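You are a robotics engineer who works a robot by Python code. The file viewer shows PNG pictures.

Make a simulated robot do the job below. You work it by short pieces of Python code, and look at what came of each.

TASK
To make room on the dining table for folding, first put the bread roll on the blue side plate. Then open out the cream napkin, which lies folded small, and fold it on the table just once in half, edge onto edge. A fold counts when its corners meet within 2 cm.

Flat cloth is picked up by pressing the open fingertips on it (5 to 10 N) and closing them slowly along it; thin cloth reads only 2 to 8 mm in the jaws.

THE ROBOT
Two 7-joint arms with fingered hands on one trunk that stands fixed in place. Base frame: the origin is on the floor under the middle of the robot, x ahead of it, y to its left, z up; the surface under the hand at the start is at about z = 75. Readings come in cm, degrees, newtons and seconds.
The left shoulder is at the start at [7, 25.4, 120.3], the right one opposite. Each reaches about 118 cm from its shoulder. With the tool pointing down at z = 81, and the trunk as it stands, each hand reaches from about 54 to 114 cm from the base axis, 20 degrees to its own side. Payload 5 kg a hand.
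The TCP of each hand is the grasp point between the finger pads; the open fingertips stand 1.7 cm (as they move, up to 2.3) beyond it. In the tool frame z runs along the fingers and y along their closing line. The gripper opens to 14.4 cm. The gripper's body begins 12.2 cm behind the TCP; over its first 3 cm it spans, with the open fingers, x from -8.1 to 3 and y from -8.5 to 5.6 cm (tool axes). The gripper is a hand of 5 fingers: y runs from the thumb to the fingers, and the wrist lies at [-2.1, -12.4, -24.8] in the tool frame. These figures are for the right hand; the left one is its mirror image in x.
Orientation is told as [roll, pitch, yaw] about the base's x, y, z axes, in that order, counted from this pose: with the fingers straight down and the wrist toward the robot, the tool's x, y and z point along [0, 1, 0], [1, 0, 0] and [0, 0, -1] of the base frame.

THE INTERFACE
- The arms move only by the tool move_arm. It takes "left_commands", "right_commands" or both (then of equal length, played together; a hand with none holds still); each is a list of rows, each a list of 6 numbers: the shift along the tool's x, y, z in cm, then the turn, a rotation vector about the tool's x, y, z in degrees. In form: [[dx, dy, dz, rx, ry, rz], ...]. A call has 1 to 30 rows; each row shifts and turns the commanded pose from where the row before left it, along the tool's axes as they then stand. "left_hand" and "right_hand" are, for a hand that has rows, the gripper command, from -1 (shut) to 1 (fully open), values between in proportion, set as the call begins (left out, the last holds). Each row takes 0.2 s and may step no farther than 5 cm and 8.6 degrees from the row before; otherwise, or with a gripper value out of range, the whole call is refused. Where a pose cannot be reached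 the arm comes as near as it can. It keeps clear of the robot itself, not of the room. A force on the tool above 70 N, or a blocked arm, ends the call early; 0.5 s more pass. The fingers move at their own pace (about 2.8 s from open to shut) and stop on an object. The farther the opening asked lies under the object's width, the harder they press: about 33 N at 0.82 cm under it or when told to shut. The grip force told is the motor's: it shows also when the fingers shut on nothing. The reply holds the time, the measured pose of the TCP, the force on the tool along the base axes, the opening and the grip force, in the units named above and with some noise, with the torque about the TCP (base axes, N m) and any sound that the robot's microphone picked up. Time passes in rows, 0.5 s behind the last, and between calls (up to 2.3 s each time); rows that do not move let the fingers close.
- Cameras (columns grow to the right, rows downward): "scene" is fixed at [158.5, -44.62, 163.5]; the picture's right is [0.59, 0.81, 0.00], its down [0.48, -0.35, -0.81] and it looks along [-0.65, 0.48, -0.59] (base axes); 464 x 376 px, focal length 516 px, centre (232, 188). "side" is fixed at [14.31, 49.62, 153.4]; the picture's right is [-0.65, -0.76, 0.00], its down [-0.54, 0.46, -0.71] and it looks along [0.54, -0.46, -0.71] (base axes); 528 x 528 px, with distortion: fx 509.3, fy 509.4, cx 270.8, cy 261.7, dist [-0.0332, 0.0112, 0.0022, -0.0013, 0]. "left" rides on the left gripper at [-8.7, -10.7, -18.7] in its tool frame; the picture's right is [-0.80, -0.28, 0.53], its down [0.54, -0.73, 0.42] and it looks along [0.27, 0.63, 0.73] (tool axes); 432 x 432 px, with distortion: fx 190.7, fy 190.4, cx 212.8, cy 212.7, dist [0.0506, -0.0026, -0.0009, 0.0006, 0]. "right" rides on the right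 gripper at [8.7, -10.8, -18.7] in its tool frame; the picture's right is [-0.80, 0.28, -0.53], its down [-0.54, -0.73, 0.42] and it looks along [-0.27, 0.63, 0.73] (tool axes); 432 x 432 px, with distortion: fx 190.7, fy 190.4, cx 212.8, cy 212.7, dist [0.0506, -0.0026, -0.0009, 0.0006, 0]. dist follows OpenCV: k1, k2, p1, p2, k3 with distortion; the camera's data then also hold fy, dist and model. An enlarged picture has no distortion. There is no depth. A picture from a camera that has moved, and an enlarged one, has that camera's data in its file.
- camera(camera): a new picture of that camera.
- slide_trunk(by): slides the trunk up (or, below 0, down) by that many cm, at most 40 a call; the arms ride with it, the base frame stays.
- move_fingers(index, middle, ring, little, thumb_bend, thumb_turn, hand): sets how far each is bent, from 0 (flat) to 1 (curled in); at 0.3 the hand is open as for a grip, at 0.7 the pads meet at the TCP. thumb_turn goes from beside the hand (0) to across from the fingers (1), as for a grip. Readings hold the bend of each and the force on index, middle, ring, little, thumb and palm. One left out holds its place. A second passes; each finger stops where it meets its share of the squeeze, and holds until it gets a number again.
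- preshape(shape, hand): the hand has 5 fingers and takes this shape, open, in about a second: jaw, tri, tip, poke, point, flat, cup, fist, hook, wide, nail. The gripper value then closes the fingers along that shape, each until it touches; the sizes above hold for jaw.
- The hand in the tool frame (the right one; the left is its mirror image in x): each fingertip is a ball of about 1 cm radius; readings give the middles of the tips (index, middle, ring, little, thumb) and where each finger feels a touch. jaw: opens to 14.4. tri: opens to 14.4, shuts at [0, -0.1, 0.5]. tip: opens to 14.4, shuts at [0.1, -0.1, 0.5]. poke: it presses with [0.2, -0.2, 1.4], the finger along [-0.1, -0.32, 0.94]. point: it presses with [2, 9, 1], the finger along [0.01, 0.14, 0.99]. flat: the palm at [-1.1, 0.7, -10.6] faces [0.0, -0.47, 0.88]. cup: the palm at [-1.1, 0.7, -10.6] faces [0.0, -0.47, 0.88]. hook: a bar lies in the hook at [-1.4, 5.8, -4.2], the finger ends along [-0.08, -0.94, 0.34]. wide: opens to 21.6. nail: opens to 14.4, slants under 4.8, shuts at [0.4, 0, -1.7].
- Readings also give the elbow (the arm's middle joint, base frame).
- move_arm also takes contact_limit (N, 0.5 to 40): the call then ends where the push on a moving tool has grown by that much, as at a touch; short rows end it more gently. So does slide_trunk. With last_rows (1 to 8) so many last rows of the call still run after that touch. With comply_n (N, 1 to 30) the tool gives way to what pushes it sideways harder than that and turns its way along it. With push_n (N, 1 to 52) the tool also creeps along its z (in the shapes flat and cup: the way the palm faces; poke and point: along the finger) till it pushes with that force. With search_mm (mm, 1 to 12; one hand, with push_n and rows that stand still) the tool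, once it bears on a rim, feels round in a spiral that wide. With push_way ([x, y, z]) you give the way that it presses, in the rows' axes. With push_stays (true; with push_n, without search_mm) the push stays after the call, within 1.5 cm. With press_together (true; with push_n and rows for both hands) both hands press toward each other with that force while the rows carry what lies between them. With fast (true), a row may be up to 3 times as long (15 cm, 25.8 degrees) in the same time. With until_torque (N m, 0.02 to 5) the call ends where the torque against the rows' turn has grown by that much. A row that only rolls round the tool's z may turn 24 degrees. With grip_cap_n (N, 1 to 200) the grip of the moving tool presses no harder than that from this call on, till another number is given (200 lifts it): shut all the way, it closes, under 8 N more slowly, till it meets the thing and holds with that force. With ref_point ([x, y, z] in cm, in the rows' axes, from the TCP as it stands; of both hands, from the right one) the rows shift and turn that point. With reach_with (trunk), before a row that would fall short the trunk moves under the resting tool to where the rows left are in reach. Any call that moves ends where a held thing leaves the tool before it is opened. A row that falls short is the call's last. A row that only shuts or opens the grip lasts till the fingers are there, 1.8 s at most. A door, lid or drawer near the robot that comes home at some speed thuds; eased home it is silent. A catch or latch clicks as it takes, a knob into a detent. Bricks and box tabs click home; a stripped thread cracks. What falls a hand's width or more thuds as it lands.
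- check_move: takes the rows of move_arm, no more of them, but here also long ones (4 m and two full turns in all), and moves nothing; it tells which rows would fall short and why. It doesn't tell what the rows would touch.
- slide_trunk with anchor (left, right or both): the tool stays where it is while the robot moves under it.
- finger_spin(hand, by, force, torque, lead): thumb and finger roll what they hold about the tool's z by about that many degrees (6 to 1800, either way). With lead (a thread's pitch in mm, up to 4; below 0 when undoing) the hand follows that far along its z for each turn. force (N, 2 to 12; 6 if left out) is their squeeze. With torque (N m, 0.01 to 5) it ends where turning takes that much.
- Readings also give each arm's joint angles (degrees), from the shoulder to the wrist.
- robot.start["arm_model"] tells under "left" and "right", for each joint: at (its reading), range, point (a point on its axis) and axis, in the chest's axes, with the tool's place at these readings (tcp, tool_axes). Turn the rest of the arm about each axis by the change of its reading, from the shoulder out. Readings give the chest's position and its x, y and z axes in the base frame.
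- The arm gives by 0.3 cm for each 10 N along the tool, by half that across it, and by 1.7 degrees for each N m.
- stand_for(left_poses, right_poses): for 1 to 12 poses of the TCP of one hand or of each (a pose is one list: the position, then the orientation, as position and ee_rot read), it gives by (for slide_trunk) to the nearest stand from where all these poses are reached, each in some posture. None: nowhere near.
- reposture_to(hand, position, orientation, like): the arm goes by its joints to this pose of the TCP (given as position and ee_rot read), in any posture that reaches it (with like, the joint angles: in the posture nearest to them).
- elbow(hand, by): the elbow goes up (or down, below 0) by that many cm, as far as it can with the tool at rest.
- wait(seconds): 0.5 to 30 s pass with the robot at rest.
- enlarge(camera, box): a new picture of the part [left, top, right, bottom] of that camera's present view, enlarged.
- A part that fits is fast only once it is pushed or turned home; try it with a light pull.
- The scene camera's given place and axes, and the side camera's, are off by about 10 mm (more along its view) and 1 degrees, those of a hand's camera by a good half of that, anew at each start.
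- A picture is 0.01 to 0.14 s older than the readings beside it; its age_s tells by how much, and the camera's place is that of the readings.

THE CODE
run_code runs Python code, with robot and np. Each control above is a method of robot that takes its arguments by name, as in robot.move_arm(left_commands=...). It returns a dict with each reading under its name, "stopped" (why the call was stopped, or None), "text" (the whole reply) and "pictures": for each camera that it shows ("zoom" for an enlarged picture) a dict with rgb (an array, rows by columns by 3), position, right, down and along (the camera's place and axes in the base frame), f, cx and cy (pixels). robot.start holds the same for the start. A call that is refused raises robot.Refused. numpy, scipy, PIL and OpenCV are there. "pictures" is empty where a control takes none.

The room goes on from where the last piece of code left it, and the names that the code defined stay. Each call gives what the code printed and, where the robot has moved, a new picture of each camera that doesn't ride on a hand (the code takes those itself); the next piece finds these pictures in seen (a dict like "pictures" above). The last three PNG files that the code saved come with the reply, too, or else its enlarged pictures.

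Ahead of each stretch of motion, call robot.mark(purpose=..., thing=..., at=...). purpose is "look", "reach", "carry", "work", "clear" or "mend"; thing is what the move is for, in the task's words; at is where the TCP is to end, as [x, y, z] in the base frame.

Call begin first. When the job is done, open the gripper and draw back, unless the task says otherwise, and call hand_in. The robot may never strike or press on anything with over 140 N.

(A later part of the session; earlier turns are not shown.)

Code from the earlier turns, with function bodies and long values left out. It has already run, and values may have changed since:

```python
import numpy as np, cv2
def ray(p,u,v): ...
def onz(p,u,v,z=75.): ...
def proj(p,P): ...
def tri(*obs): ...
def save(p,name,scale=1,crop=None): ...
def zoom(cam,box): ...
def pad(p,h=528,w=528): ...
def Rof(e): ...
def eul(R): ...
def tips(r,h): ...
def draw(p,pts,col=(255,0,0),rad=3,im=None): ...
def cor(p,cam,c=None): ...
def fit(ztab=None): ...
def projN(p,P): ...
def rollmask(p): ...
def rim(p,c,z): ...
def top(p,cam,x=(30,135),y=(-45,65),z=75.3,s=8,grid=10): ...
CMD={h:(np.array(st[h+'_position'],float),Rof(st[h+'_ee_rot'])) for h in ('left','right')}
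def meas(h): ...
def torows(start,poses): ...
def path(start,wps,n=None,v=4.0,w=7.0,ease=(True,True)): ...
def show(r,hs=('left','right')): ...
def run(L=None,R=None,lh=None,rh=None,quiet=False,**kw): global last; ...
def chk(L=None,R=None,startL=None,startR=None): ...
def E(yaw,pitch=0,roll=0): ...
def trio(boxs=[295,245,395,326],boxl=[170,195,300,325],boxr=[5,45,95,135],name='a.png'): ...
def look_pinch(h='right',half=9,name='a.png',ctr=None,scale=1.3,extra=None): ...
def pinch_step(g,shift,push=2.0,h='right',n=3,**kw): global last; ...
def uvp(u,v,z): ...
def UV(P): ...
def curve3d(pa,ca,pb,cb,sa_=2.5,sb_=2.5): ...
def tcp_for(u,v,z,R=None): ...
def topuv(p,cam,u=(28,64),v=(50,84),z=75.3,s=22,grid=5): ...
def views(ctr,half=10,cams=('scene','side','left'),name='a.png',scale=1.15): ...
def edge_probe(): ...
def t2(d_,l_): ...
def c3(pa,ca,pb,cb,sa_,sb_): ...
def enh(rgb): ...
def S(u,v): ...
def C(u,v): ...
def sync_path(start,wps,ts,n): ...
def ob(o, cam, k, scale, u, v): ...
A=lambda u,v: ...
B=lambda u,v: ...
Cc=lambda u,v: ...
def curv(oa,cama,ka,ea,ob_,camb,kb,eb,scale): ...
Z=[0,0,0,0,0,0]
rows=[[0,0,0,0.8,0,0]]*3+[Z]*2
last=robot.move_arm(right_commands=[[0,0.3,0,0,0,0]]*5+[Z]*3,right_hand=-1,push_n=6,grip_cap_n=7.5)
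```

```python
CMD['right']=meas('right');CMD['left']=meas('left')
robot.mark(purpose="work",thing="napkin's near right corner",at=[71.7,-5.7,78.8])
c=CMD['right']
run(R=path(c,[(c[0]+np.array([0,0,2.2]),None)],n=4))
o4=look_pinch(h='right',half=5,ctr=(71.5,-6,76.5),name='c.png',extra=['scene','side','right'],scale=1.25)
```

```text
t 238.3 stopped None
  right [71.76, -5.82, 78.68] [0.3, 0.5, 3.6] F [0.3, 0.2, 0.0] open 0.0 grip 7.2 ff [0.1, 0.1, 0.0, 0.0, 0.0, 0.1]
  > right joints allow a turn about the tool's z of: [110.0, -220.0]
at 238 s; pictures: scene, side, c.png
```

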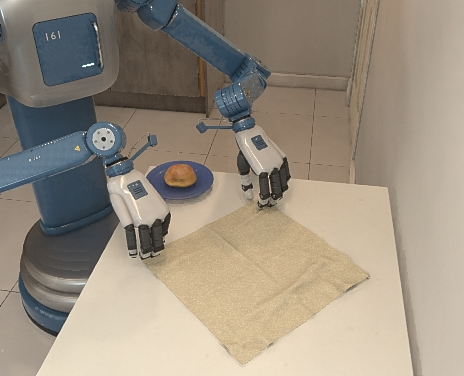

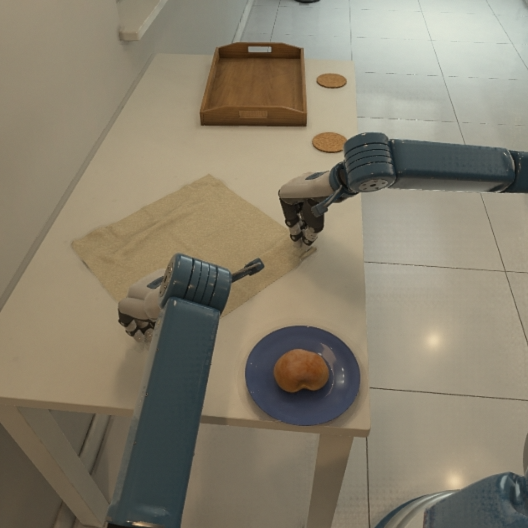

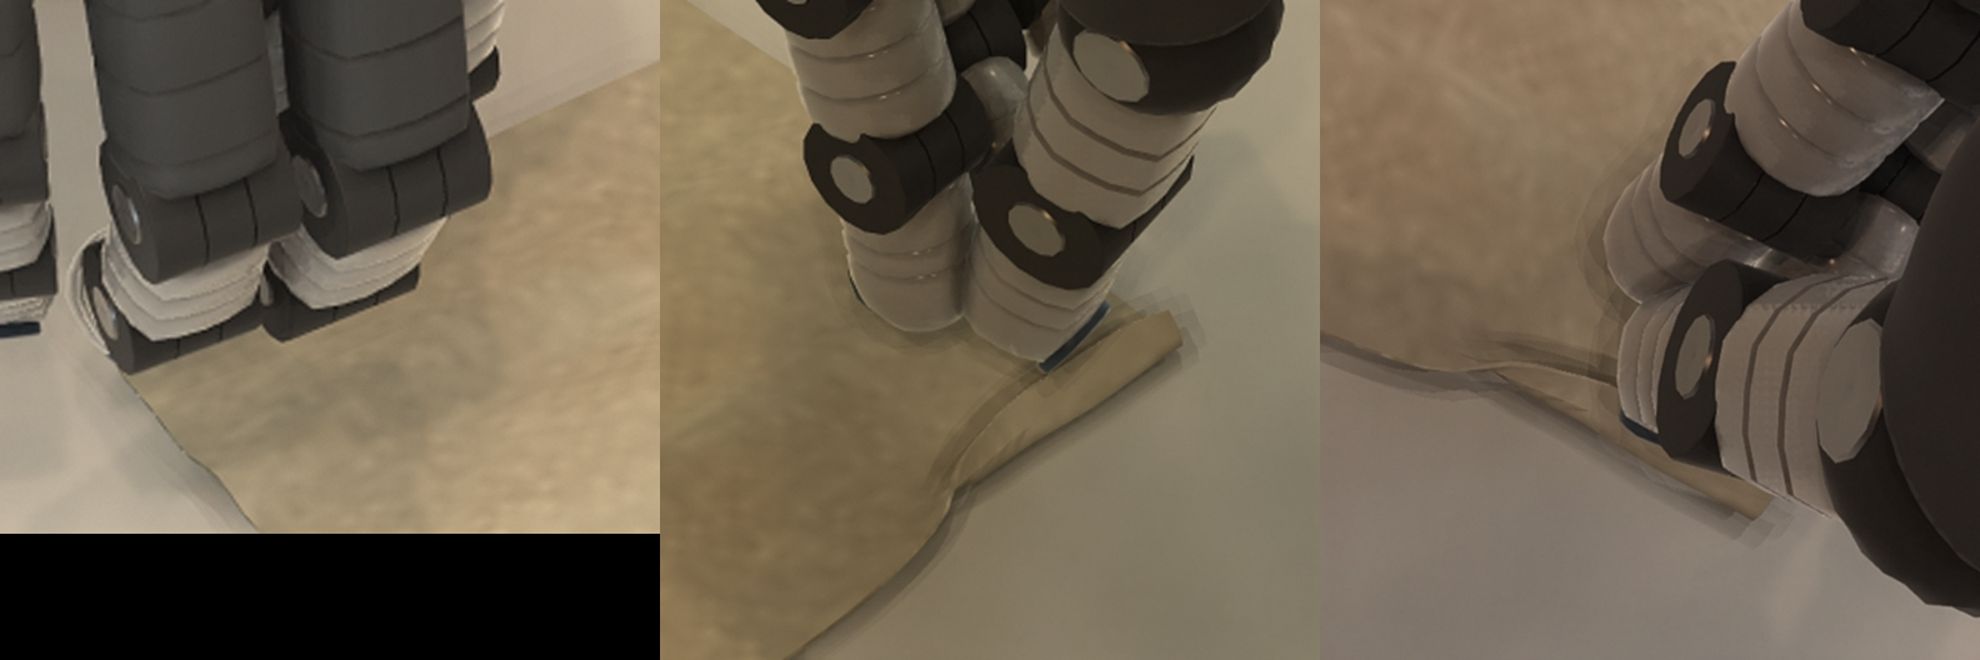

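```python
eU=[0,0.3,12]
robot.mark(purpose="mend",thing="napkin's near right corner (unroll the hem)",at=[73.7,-6.9,76.7])
run(R=path(CMD['right'],[((74.5,-6.3,78.6),[0,0.3,9]),((75.75,-6.45,77.1),eU)],n=6),rh=-0.305)
print(np.round(tips(last,'right'),2))
last=robot.move_arm(right_commands=[Z]*3,push_n=5);show(last,['right']);print(np.round(tips(last,'right'),2))
o4=look_pinch(h='right',half=6,ctr=(72.5,-6.5,76),name='b.png',extra=['scene','side','right'],scale=1.25)
last=robot.move_arm(right_commands=[[0,-0.43,0,0,0,0]]*5,right_hand=0.29,push_n=5);show(last,['right']);print(np.round(tips(last,'right'),2))
CMD['right']=meas('right')
o4=look_pinch(h='right',half=6,ctr=(71,-6.5,76),name='c.png',extra=['scene','side','right'],scale=1.25)
```

```text
t 240.2 stopped None
  right [75.8, -6.41, 76.74] [-0.5, 0.1, 12.1] F [0.0, -0.6, 0.1] open 5.0 grip 0.0 ff [0.0, 0.1, 0.0, 0.1, 0.0, 0.0]
  > right joints allow a turn about the tool's z of: [60.0, -210.0]
[[ 79.07  -4.77  76.22]
 [ 79.55  -7.3   76.12]
 [ 80.19  -9.52  76.76]
 [ 80.76 -11.57  78.47]
 [ 72.27  -7.17  76.32]]
t 241.3 stopped None
  right [75.79, -6.5, 76.77] [-0.2, -0.2, 11.9] F [-1.3, -0.3, 6.8] open 5.05 grip 0.1 ff [2.6, 0.0, 0.0, 0.0, 0.9, 0.0]
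  > right joints allow a turn about the tool's z of: [60.0, -210.0]
[[ 78.92  -4.91  76.28]
 [ 79.55  -7.29  76.31]
 [ 80.17  -9.62  76.79]
 [ 80.73 -11.69  78.48]
 [ 72.15  -7.28  76.4 ]]
t 242.9 stopped None
  right [73.71, -6.97, 76.73] [-0.3, 0.0, 12.0] F [-0.8, -0.4, 8.6] open 9.13 grip 1.8 ff [0.2, 0.0, 0.0, 0.0, 4.5, 0.0]
  > right joints allow a turn about the tool's z of: [120.0, -210.0]
[[ 78.95  -5.06  76.12]
 [ 79.13  -7.48  76.23]
 [ 79.65  -9.7   76.69]
 [ 80.16 -11.87  78.42]
 [ 68.33  -8.2   76.31]]
at 243 s; pictures: scene, side, b.png, c.png
```

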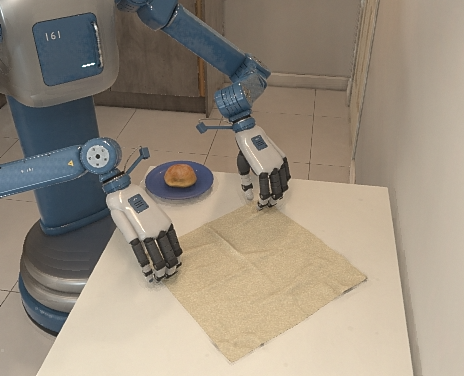

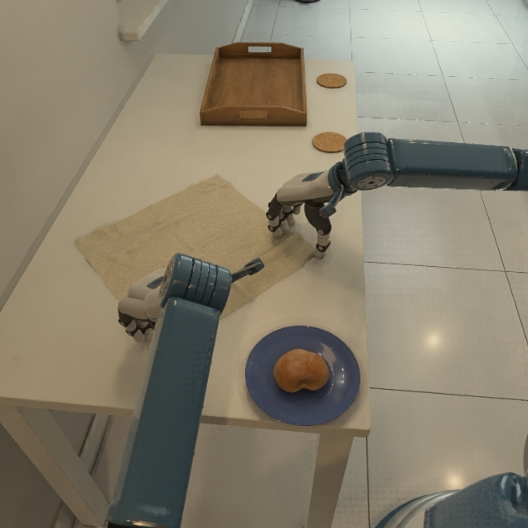

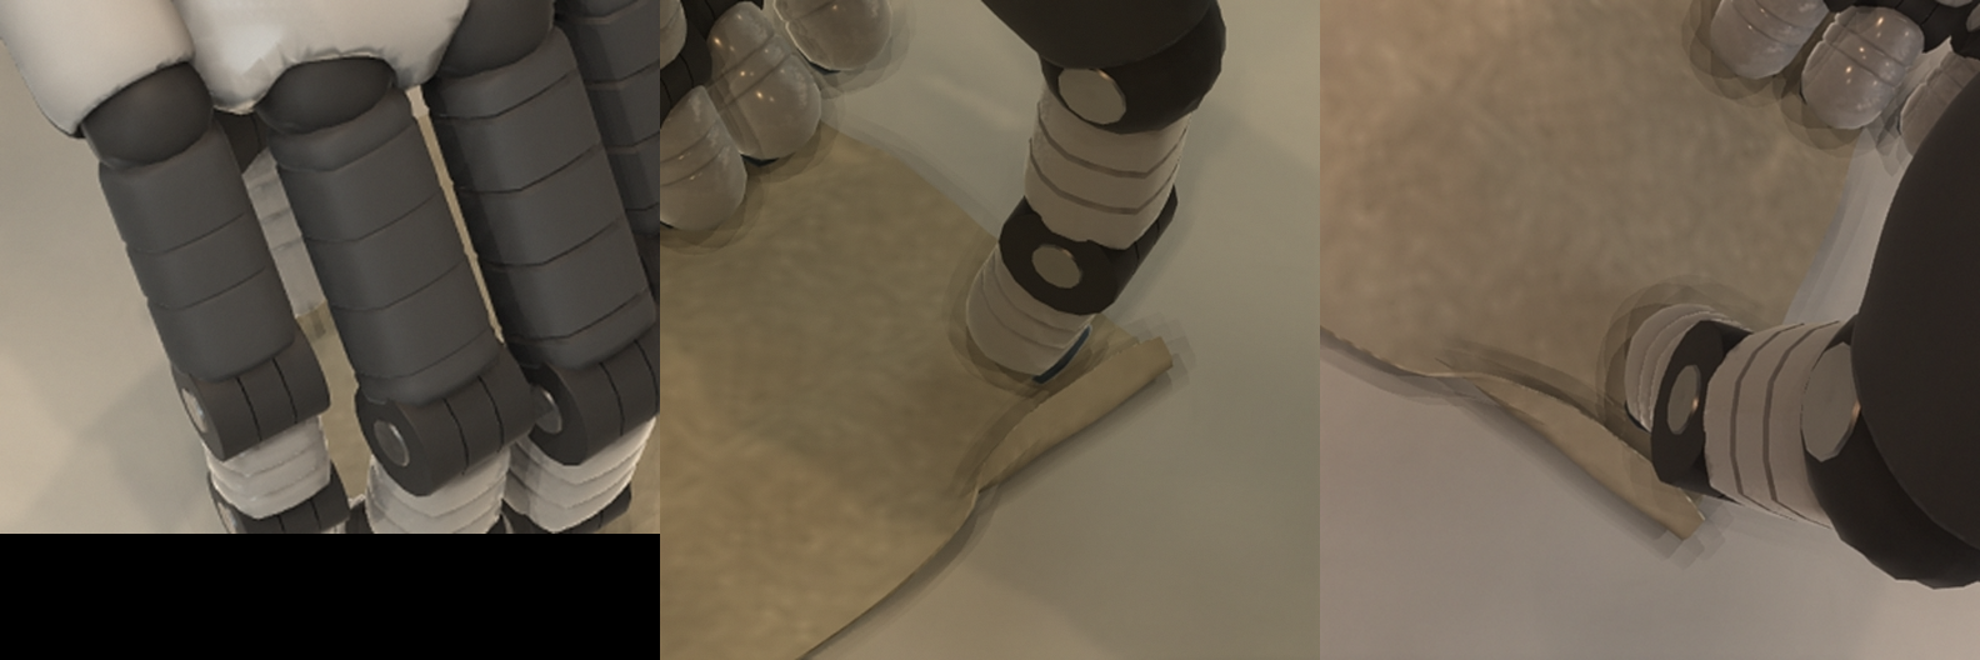

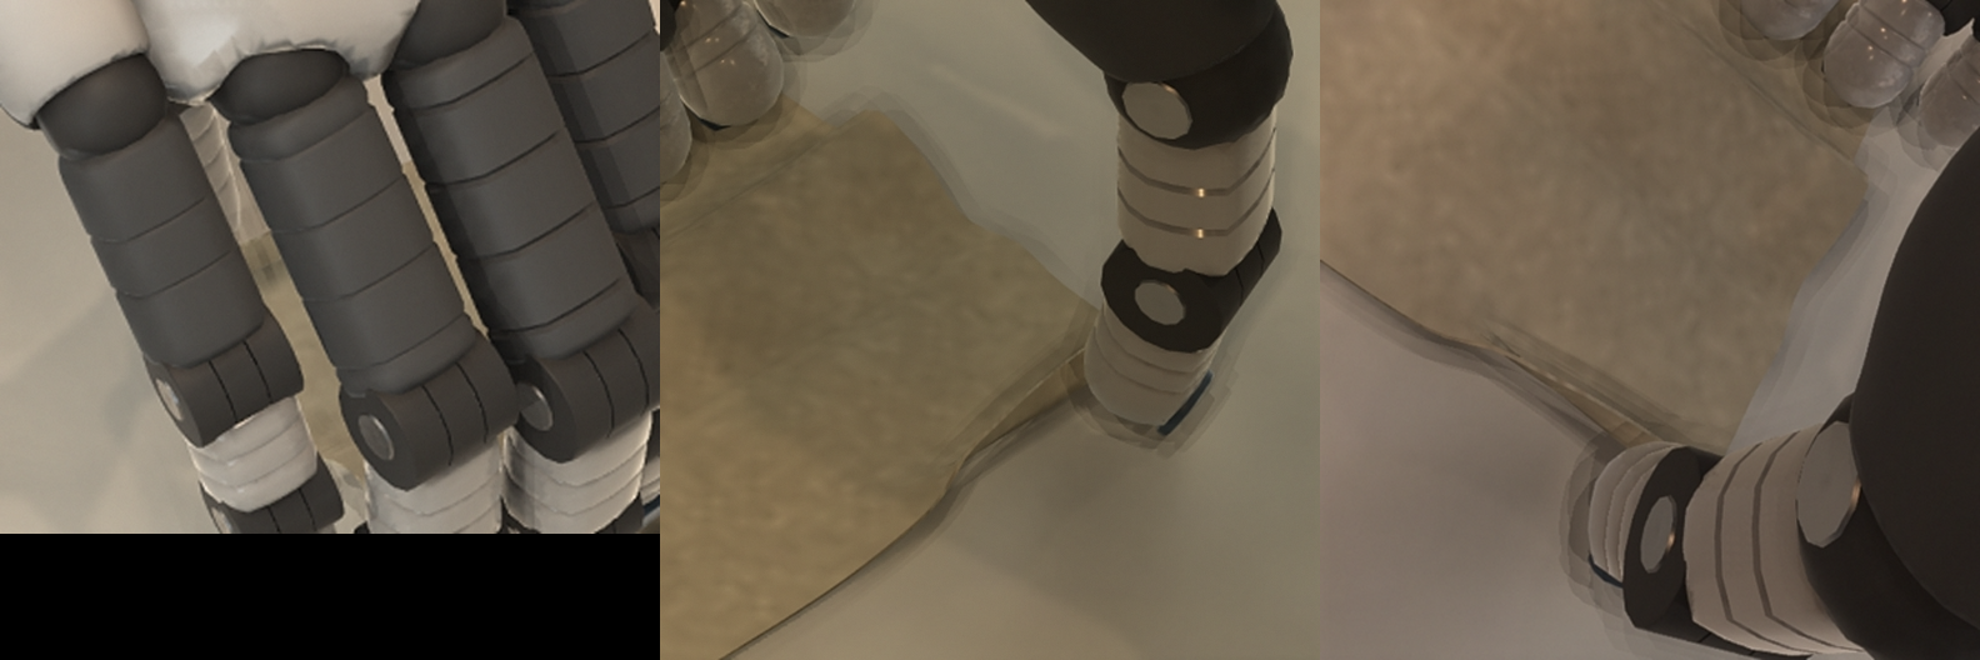

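```python
sc=zoom('scene',[130,165,390,376])
t1=top(sc,'scene',x=(60,114),y=(-16,38),s=16,grid=10)
sd=zoom('side',[60,120,340,400]);t2_=top(sd,'side',x=(60,114),y=(-16,38),s=16,grid=10)
save(np.hstack([t1,t2_]),'a.png',1.1)
o4=look_pinch(h='right',half=4,ctr=(69.5,-6.5,76),name='c.png',extra=['side','right'],scale=1.8)
o3=look_pinch(h='left',half=5,ctr=(68.5,27.5,76),name='b.png',extra=['scene','left'],scale=1.5)
```

```text
at 243 s; pictures: a.png, c.png, b.png
```

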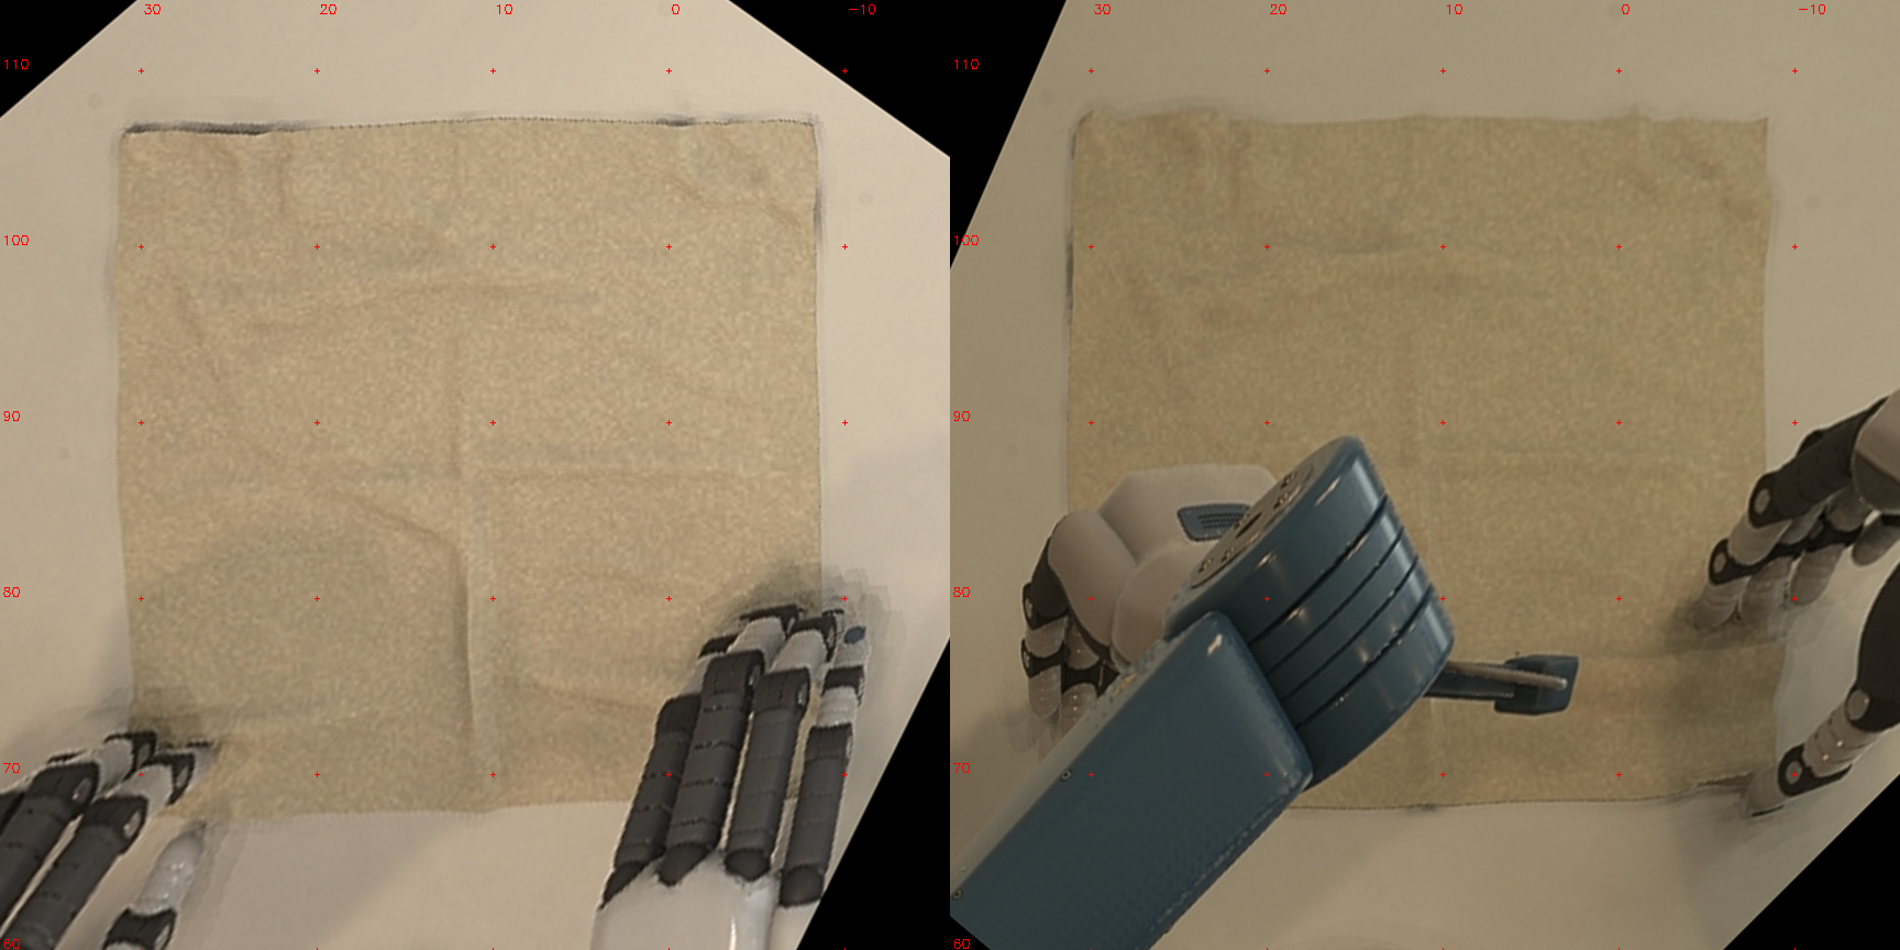

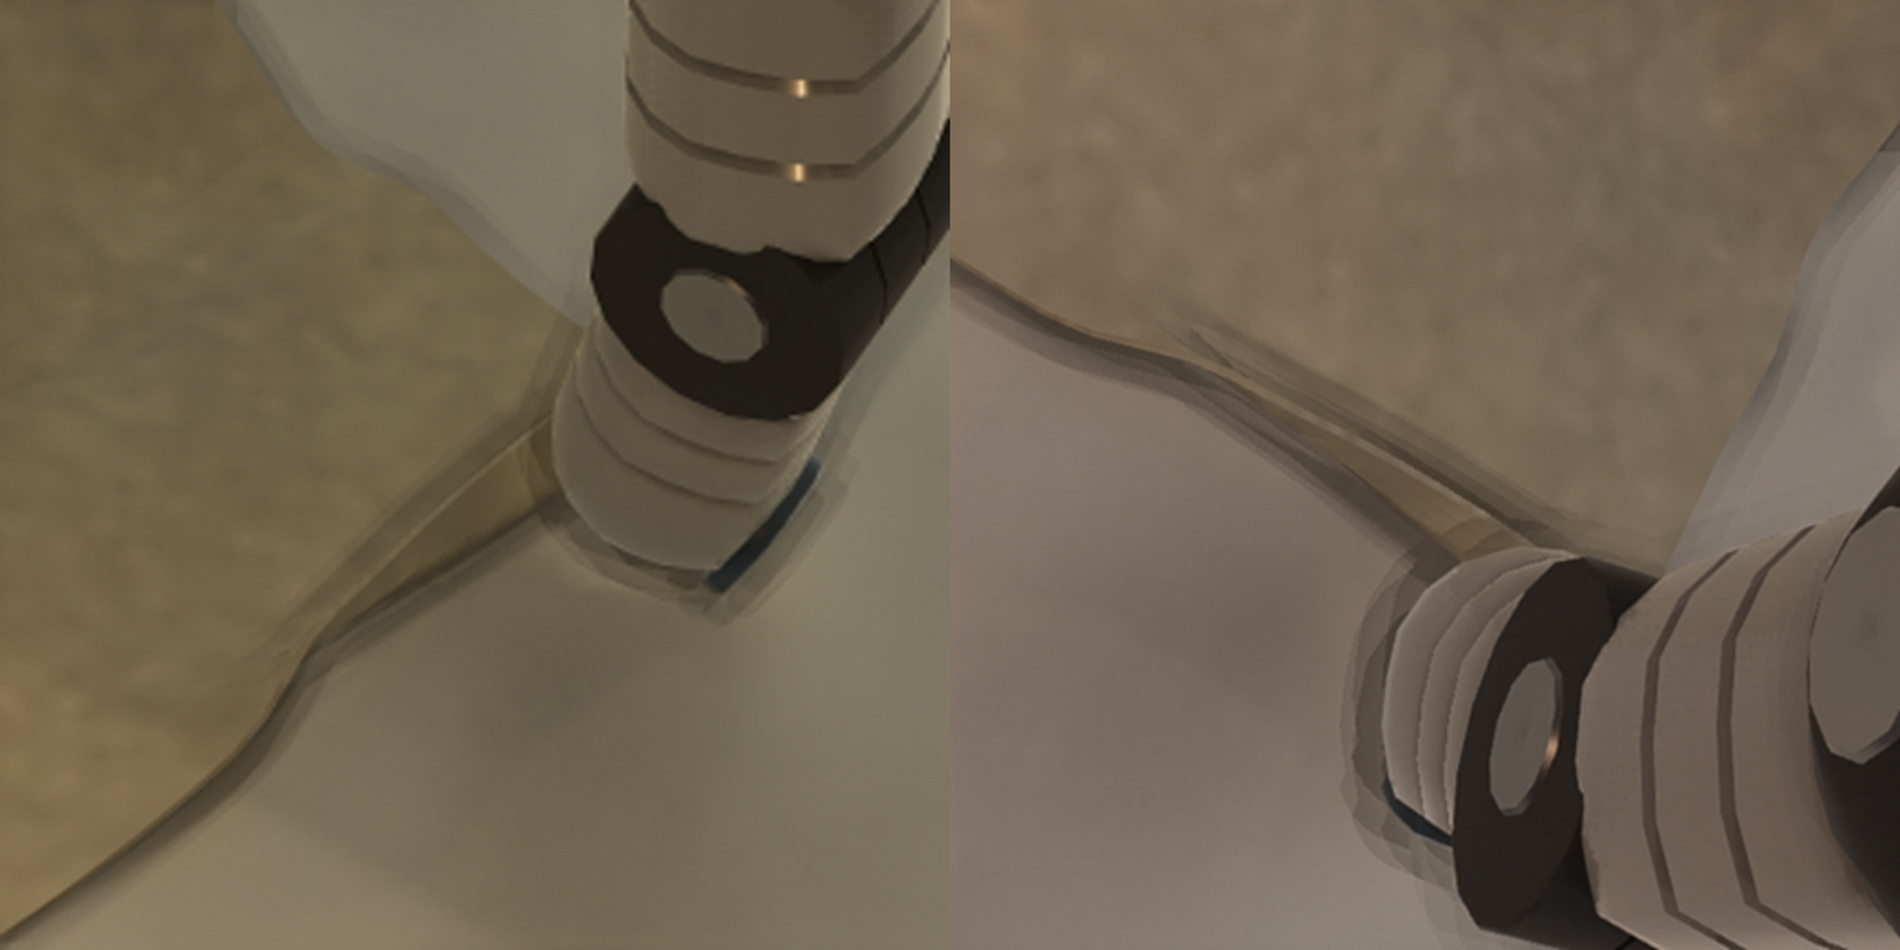

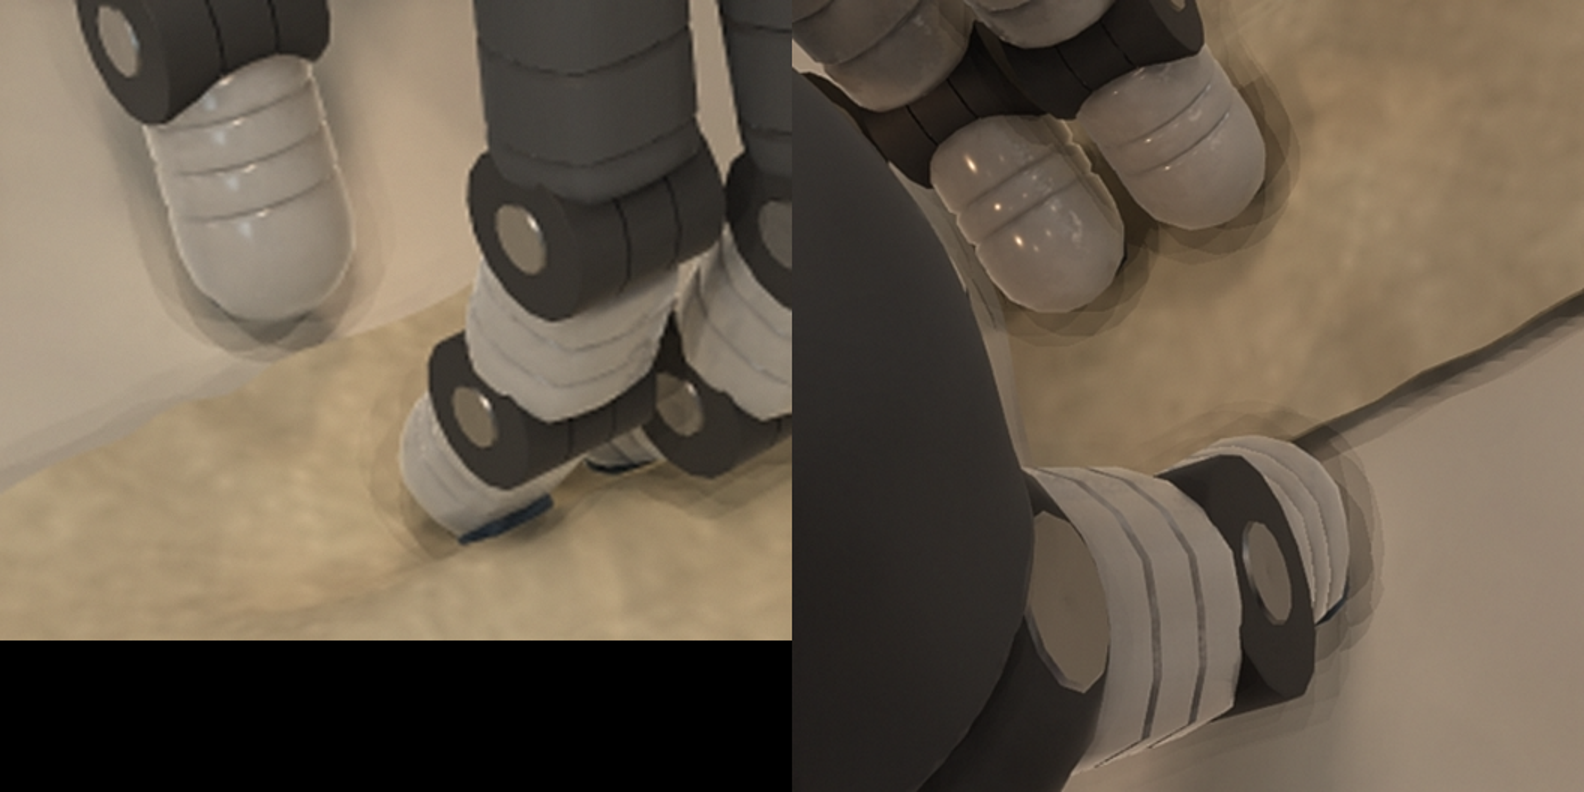

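```python
CMD['left']=meas('left');CMD['right']=meas('right')
cl,cr=CMD['left'],CMD['right']
eL=[0,0.1,1.8];eR=[0,-0.4,1.8]
robot.mark(purpose="reach",thing="napkin's near corners",at=[72.9,-6.0,76.7])
up=np.array([0,0,1.0])
run(L=[(cl[0]+up*0.5,cl[1]),(cl[0]+up*1.1,cl[1])],R=[(cr[0]+up*0.8,cr[1]),(cr[0]+up*1.9,cr[1])],quiet=True)
run(L=path(CMD['left'],[((70.8,27.3,78.3),eL),((71.6,27.4,77.6),eL)],n=7),R=path(CMD['right'],[((73.0,-6.1,78.8),[0,-0.4,3]),((72.9,-6.0,77.8),eR)],n=7),lh=-0.54,rh=-0.54)
for h in ('left','right'): print(np.round(tips(last,h),2))
o4=look_pinch(h='right',half=5,ctr=(71,-6.5,76),name='c.png',extra=['scene','side','right'],scale=1.25)
o3=look_pinch(h='left',half=5,ctr=(69.5,27.5,76),name='b.png',extra=['scene','left'],scale=1.5)
```

```text
t 245.8 stopped None
  left [71.5, 27.45, 77.18] [0.1, 0.1, 1.7] F [-0.7, 0.3, 0.2] open 3.34 grip 0.1 ff [0.0, 0.1, 0.1, 0.0, 0.0, 0.0]
  right [72.94, -5.93, 77.36] [0.0, -0.4, 2.0] F [-0.6, 0.1, -0.9] open 3.47 grip 0.0 ff [0.0, 0.0, 0.1, 0.0, 0.1, 0.0]
  > left joints allow a turn about the tool's z of: [220.0, -50.0]
  > right joints allow a turn about the tool's z of: [110.0, -220.0]
[[74.15 26.77 76.61]
 [74.11 29.07 76.55]
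 [74.14 31.43 77.1 ]
 [74.3  33.5  78.98]
 [68.71 27.39 76.82]]
[[ 75.52  -5.01  76.82]
 [ 75.67  -7.34  76.85]
 [ 75.82  -9.73  77.4 ]
 [ 76.13 -11.86  79.08]
 [ 70.11  -5.96  76.95]]
at 246 s; pictures: scene, side, c.png, b.png
```

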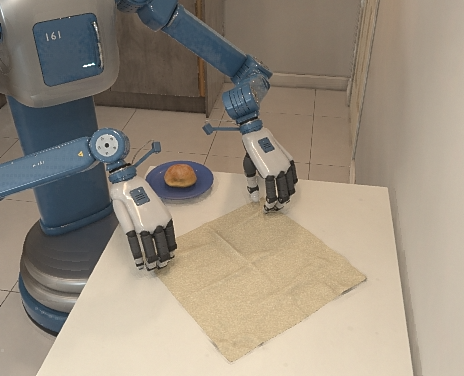

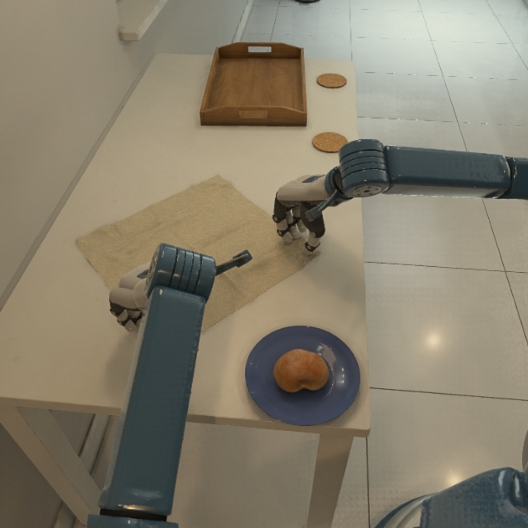

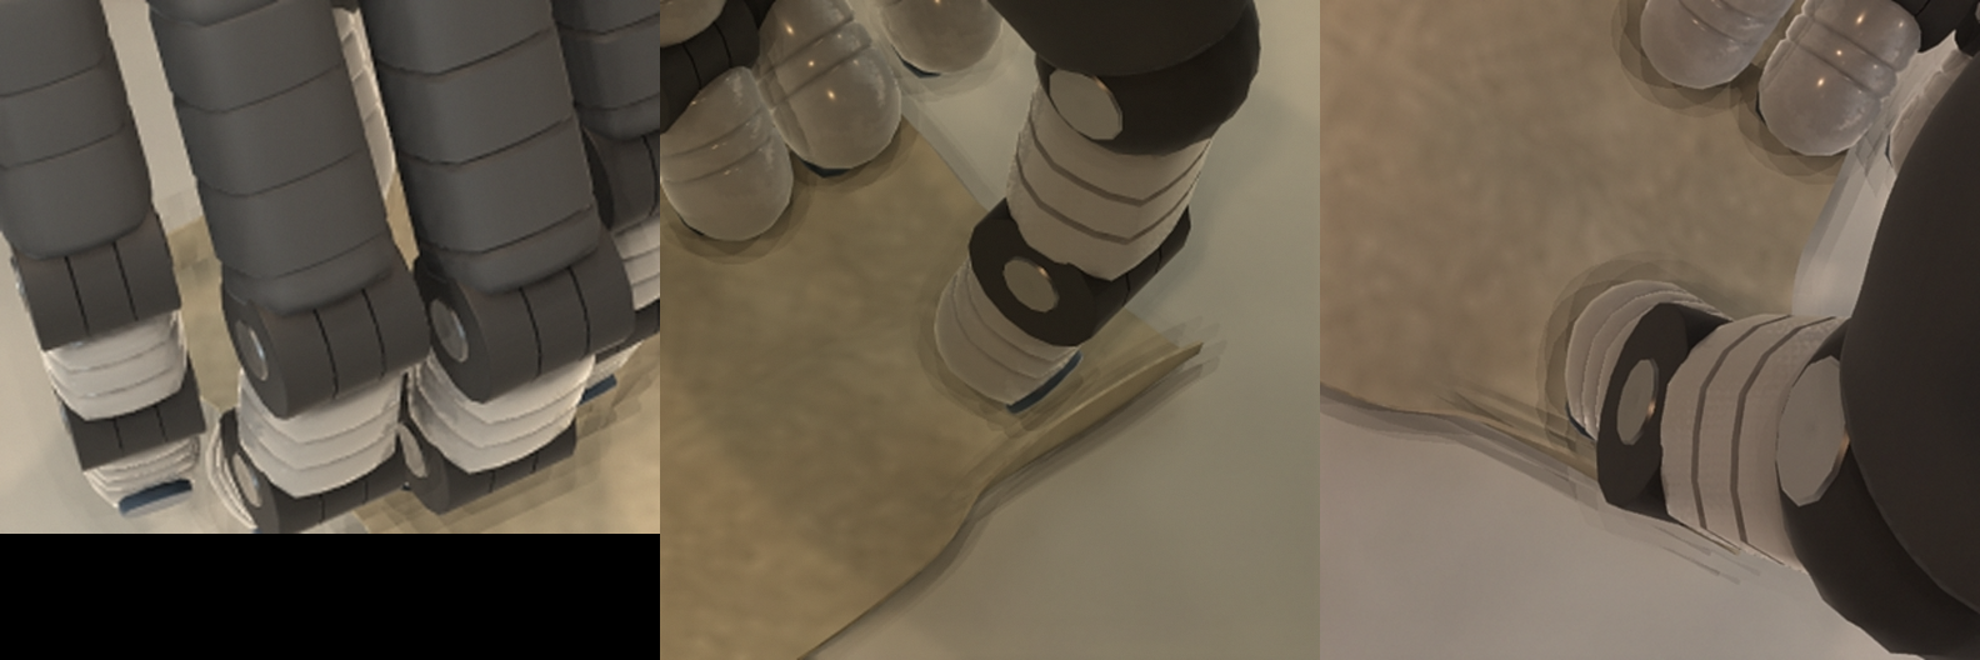

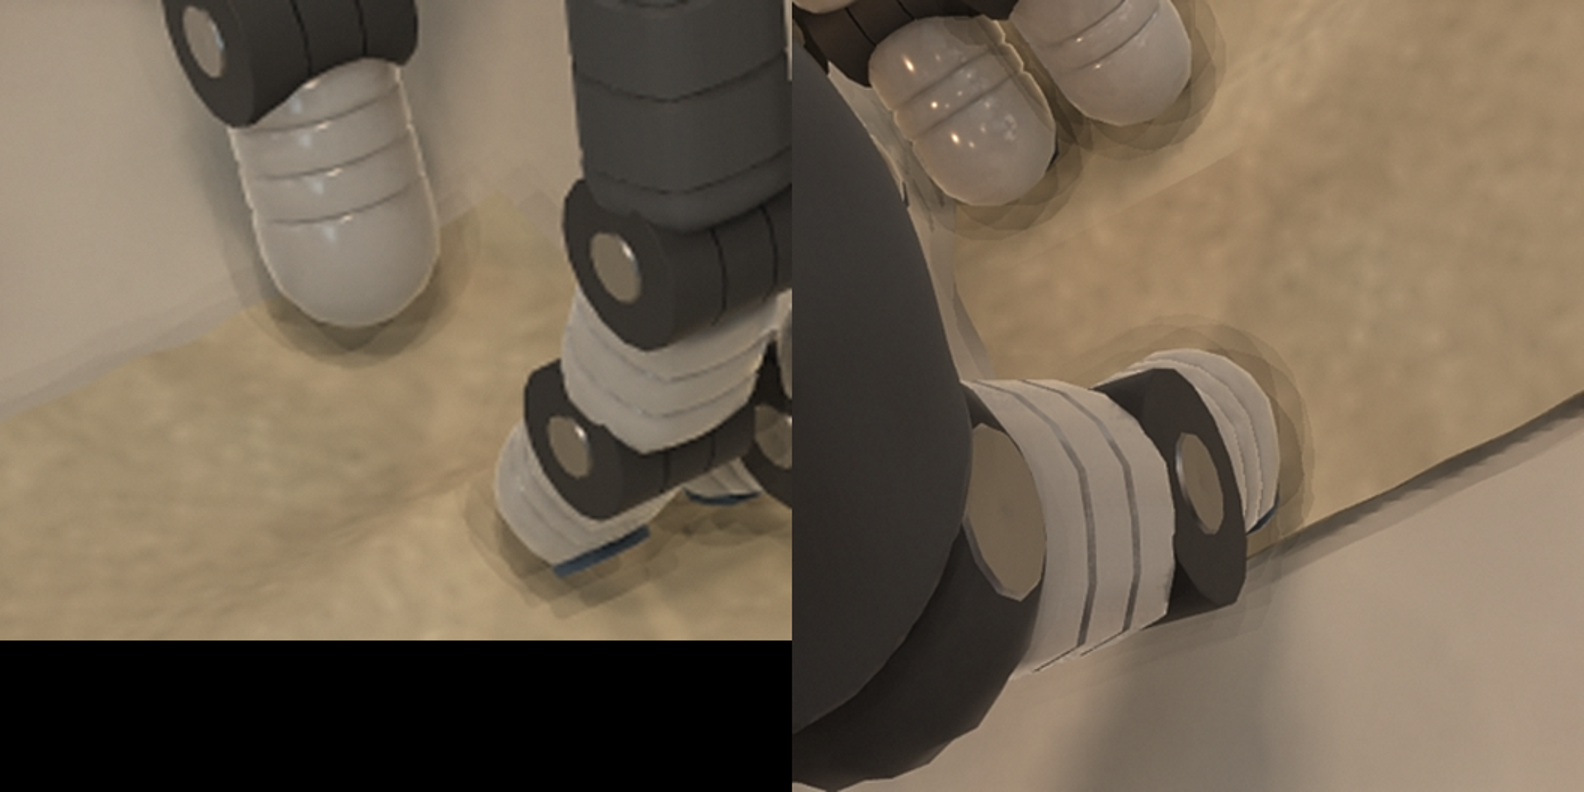

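```python
robot.mark(purpose="reach",thing="napkin's near corners",at=[72.9,-6.0,76.7])
last=robot.move_arm(left_commands=[Z]*4,right_commands=[[0,0,0.1,0,0,0]]*2+[Z]*2,push_n=7);show(last)
for h in ('left','right'): print(np.round(tips(last,h),2))
if min(last['left_ft_force'][2],last['right_ft_force'][2])>4:
    last=robot.move_arm(left_commands=[[0,0,0.015,0,0,0]]*5+[Z]*4,right_commands=[Z]*9,left_hand=-1,right_hand=-1,push_n=7,grip_cap_n=7.5);show(last)
    for h in ('left','right'): print(np.round(tips(last,h),2))
o4=look_pinch(h='right',half=5,ctr=(72.5,-6.5,76),name='c.png',extra=['scene','side','right'],scale=1.25)
o3=look_pinch(h='left',half=5,ctr=(71,27.5,76),name='b.png',extra=['scene','left'],scale=1.5)
```

```text
t 247.1 stopped None
  left [71.45, 27.42, 76.85] [-0.1, 0.0, 1.8] F [-1.3, 0.2, 9.2] open 3.37 grip 0.1 ff [0.0, 0.1, 0.0, 0.0, 3.0, 0.0]
  right [72.87, -5.88, 76.79] [0.1, -0.1, 2.1] F [-0.8, 0.4, 9.0] open 3.26 grip 0.1 ff [0.0, 0.0, 0.0, 0.1, 2.5, 0.0]
  > left joints allow a turn about the tool's z of: [220.0, -50.0]
  > right joints allow a turn about the tool's z of: [110.0, -220.0]
[[74.03 26.67 76.29]
 [74.06 29.04 76.22]
 [74.09 31.4  76.76]
 [74.24 33.48 78.63]
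 [68.66 27.35 76.49]]
[[ 75.45  -4.95  76.24]
 [ 75.6   -7.28  76.26]
 [ 75.76  -9.68  76.81]
 [ 76.08 -11.81  78.48]
 [ 70.18  -5.94  76.43]]
t 249.1 stopped None
  left [71.51, 27.37, 76.72] [-0.2, 0.2, 1.6] F [-1.4, -0.7, 7.6] open 0.0 grip 7.8 ff [0.1, 0.0, 0.0, 0.0, 0.0, 0.1]
  right [72.74, -5.99, 76.83] [0.0, -0.2, 2.0] F [-2.6, 0.6, 6.3] open 0.0 grip 7.9 ff [0.0, 0.1, 0.1, 0.1, 3.2, 0.0]
  > left joints allow a turn about the tool's z of: [220.0, -50.0]
  > right joints allow a turn about the tool's z of: [110.0, -220.0]
[[71.97 26.49 76.15]
 [71.77 28.96 76.13]
 [71.69 31.26 76.79]
 [71.83 33.53 78.37]
 [70.74 27.45 76.27]]
[[ 73.36  -5.08  76.24]
 [ 73.23  -7.52  76.25]
 [ 73.2   -9.83  76.62]
 [ 73.48 -12.09  78.59]
 [ 71.61  -6.15  76.36]]
at 250 s; pictures: scene, side, c.png, b.png
```

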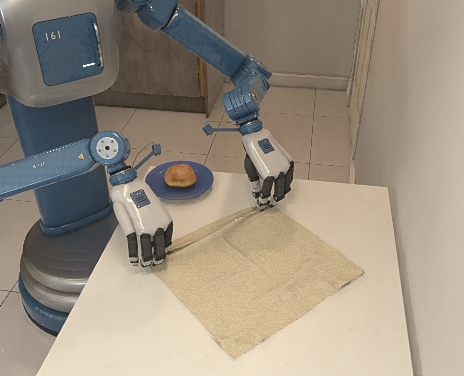

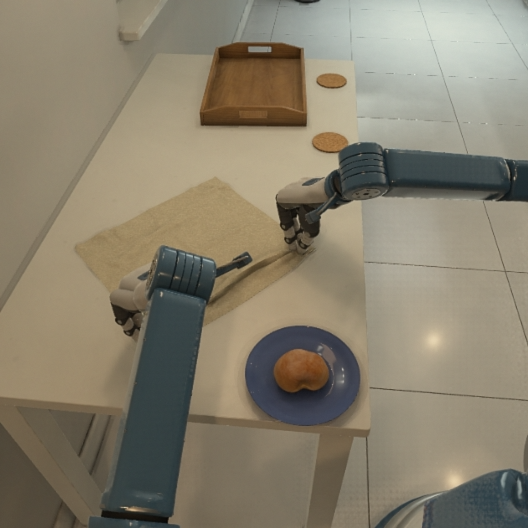

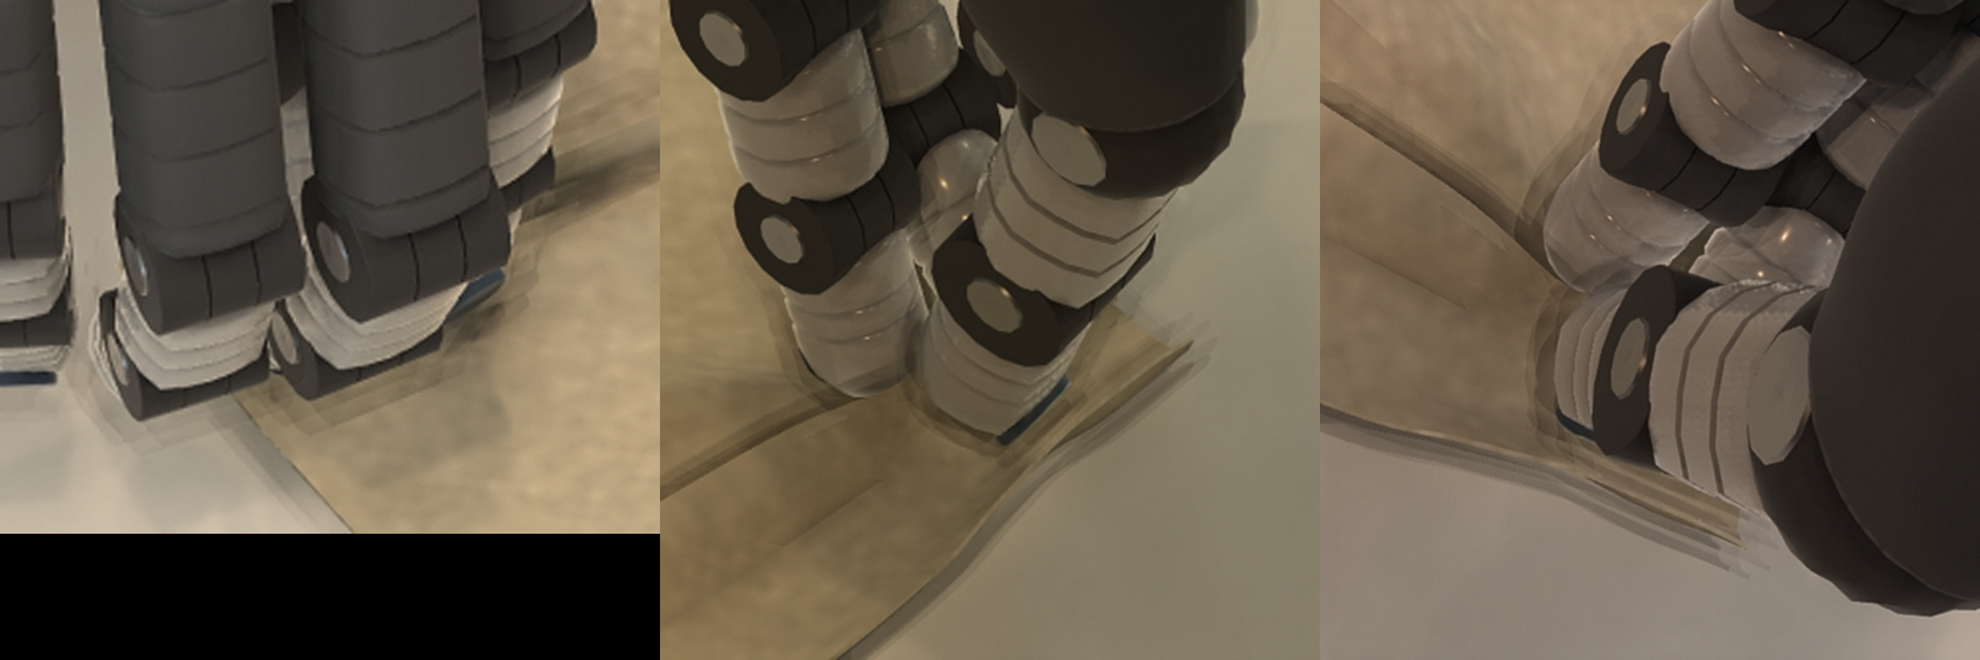

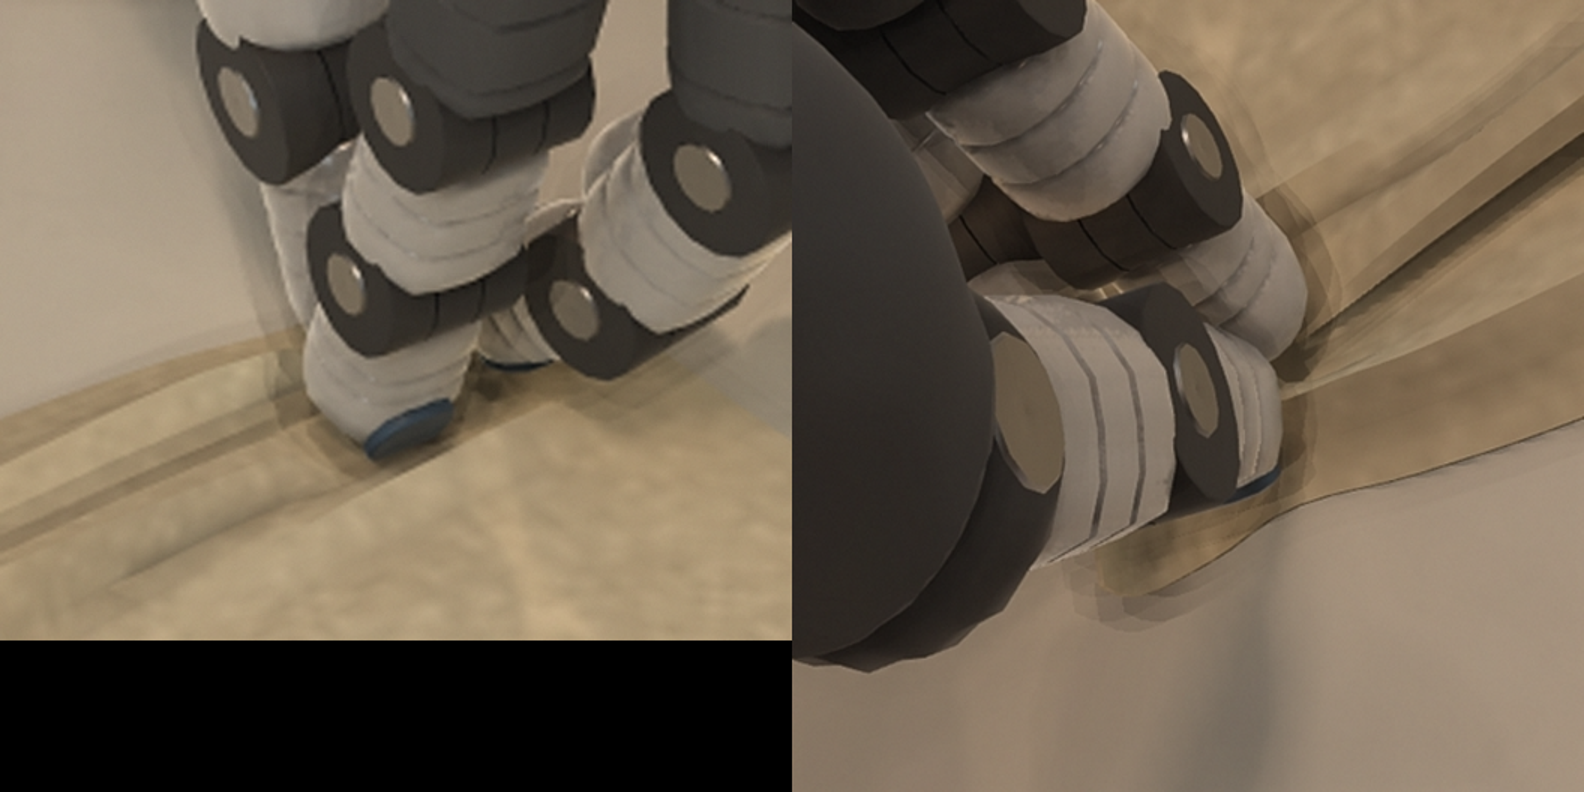

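```python
CMD['left']=meas('left');CMD['right']=meas('right')
cl,cr=CMD['left'],CMD['right']
robot.mark(purpose="work",thing="napkin (fold in half)",at=[72.7,-5.9,81])
run(L=path(cl,[(cl[0]+np.array([0,-0.1,4.3]),None)],n=5),R=path(cr,[(cr[0]+np.array([0,0.1,4.3]),None)],n=5))
o4=look_pinch(h='right',half=6,ctr=(72.5,-5.5,79),name='c.png',extra=['scene','side','right'],scale=1.25)
o3=look_pinch(h='left',half=6,ctr=(71,27,79),name='b.png',extra=['scene','left'],scale=1.5)
```

```text
t 251.7 stopped None
  left [71.49, 27.27, 80.7] [0.0, 0.2, 1.7] F [0.2, 0.9, 0.2] open 0.0 grip 7.0 ff [0.1, 0.1, 0.0, 0.0, 0.0, 0.0]
  right [72.88, -5.76, 80.88] [0.0, -0.4, 2.0] F [-0.1, -0.5, -0.5] open 0.0 grip 7.1 ff [0.1, 0.0, 0.0, 0.1, 0.0, 0.0]
  > left joints allow a turn about the tool's z of: [220.0, -110.0]
  > right joints allow a turn about the tool's z of: [40.0, -230.0]
at 253 s; pictures: scene, side, c.png, b.png
```

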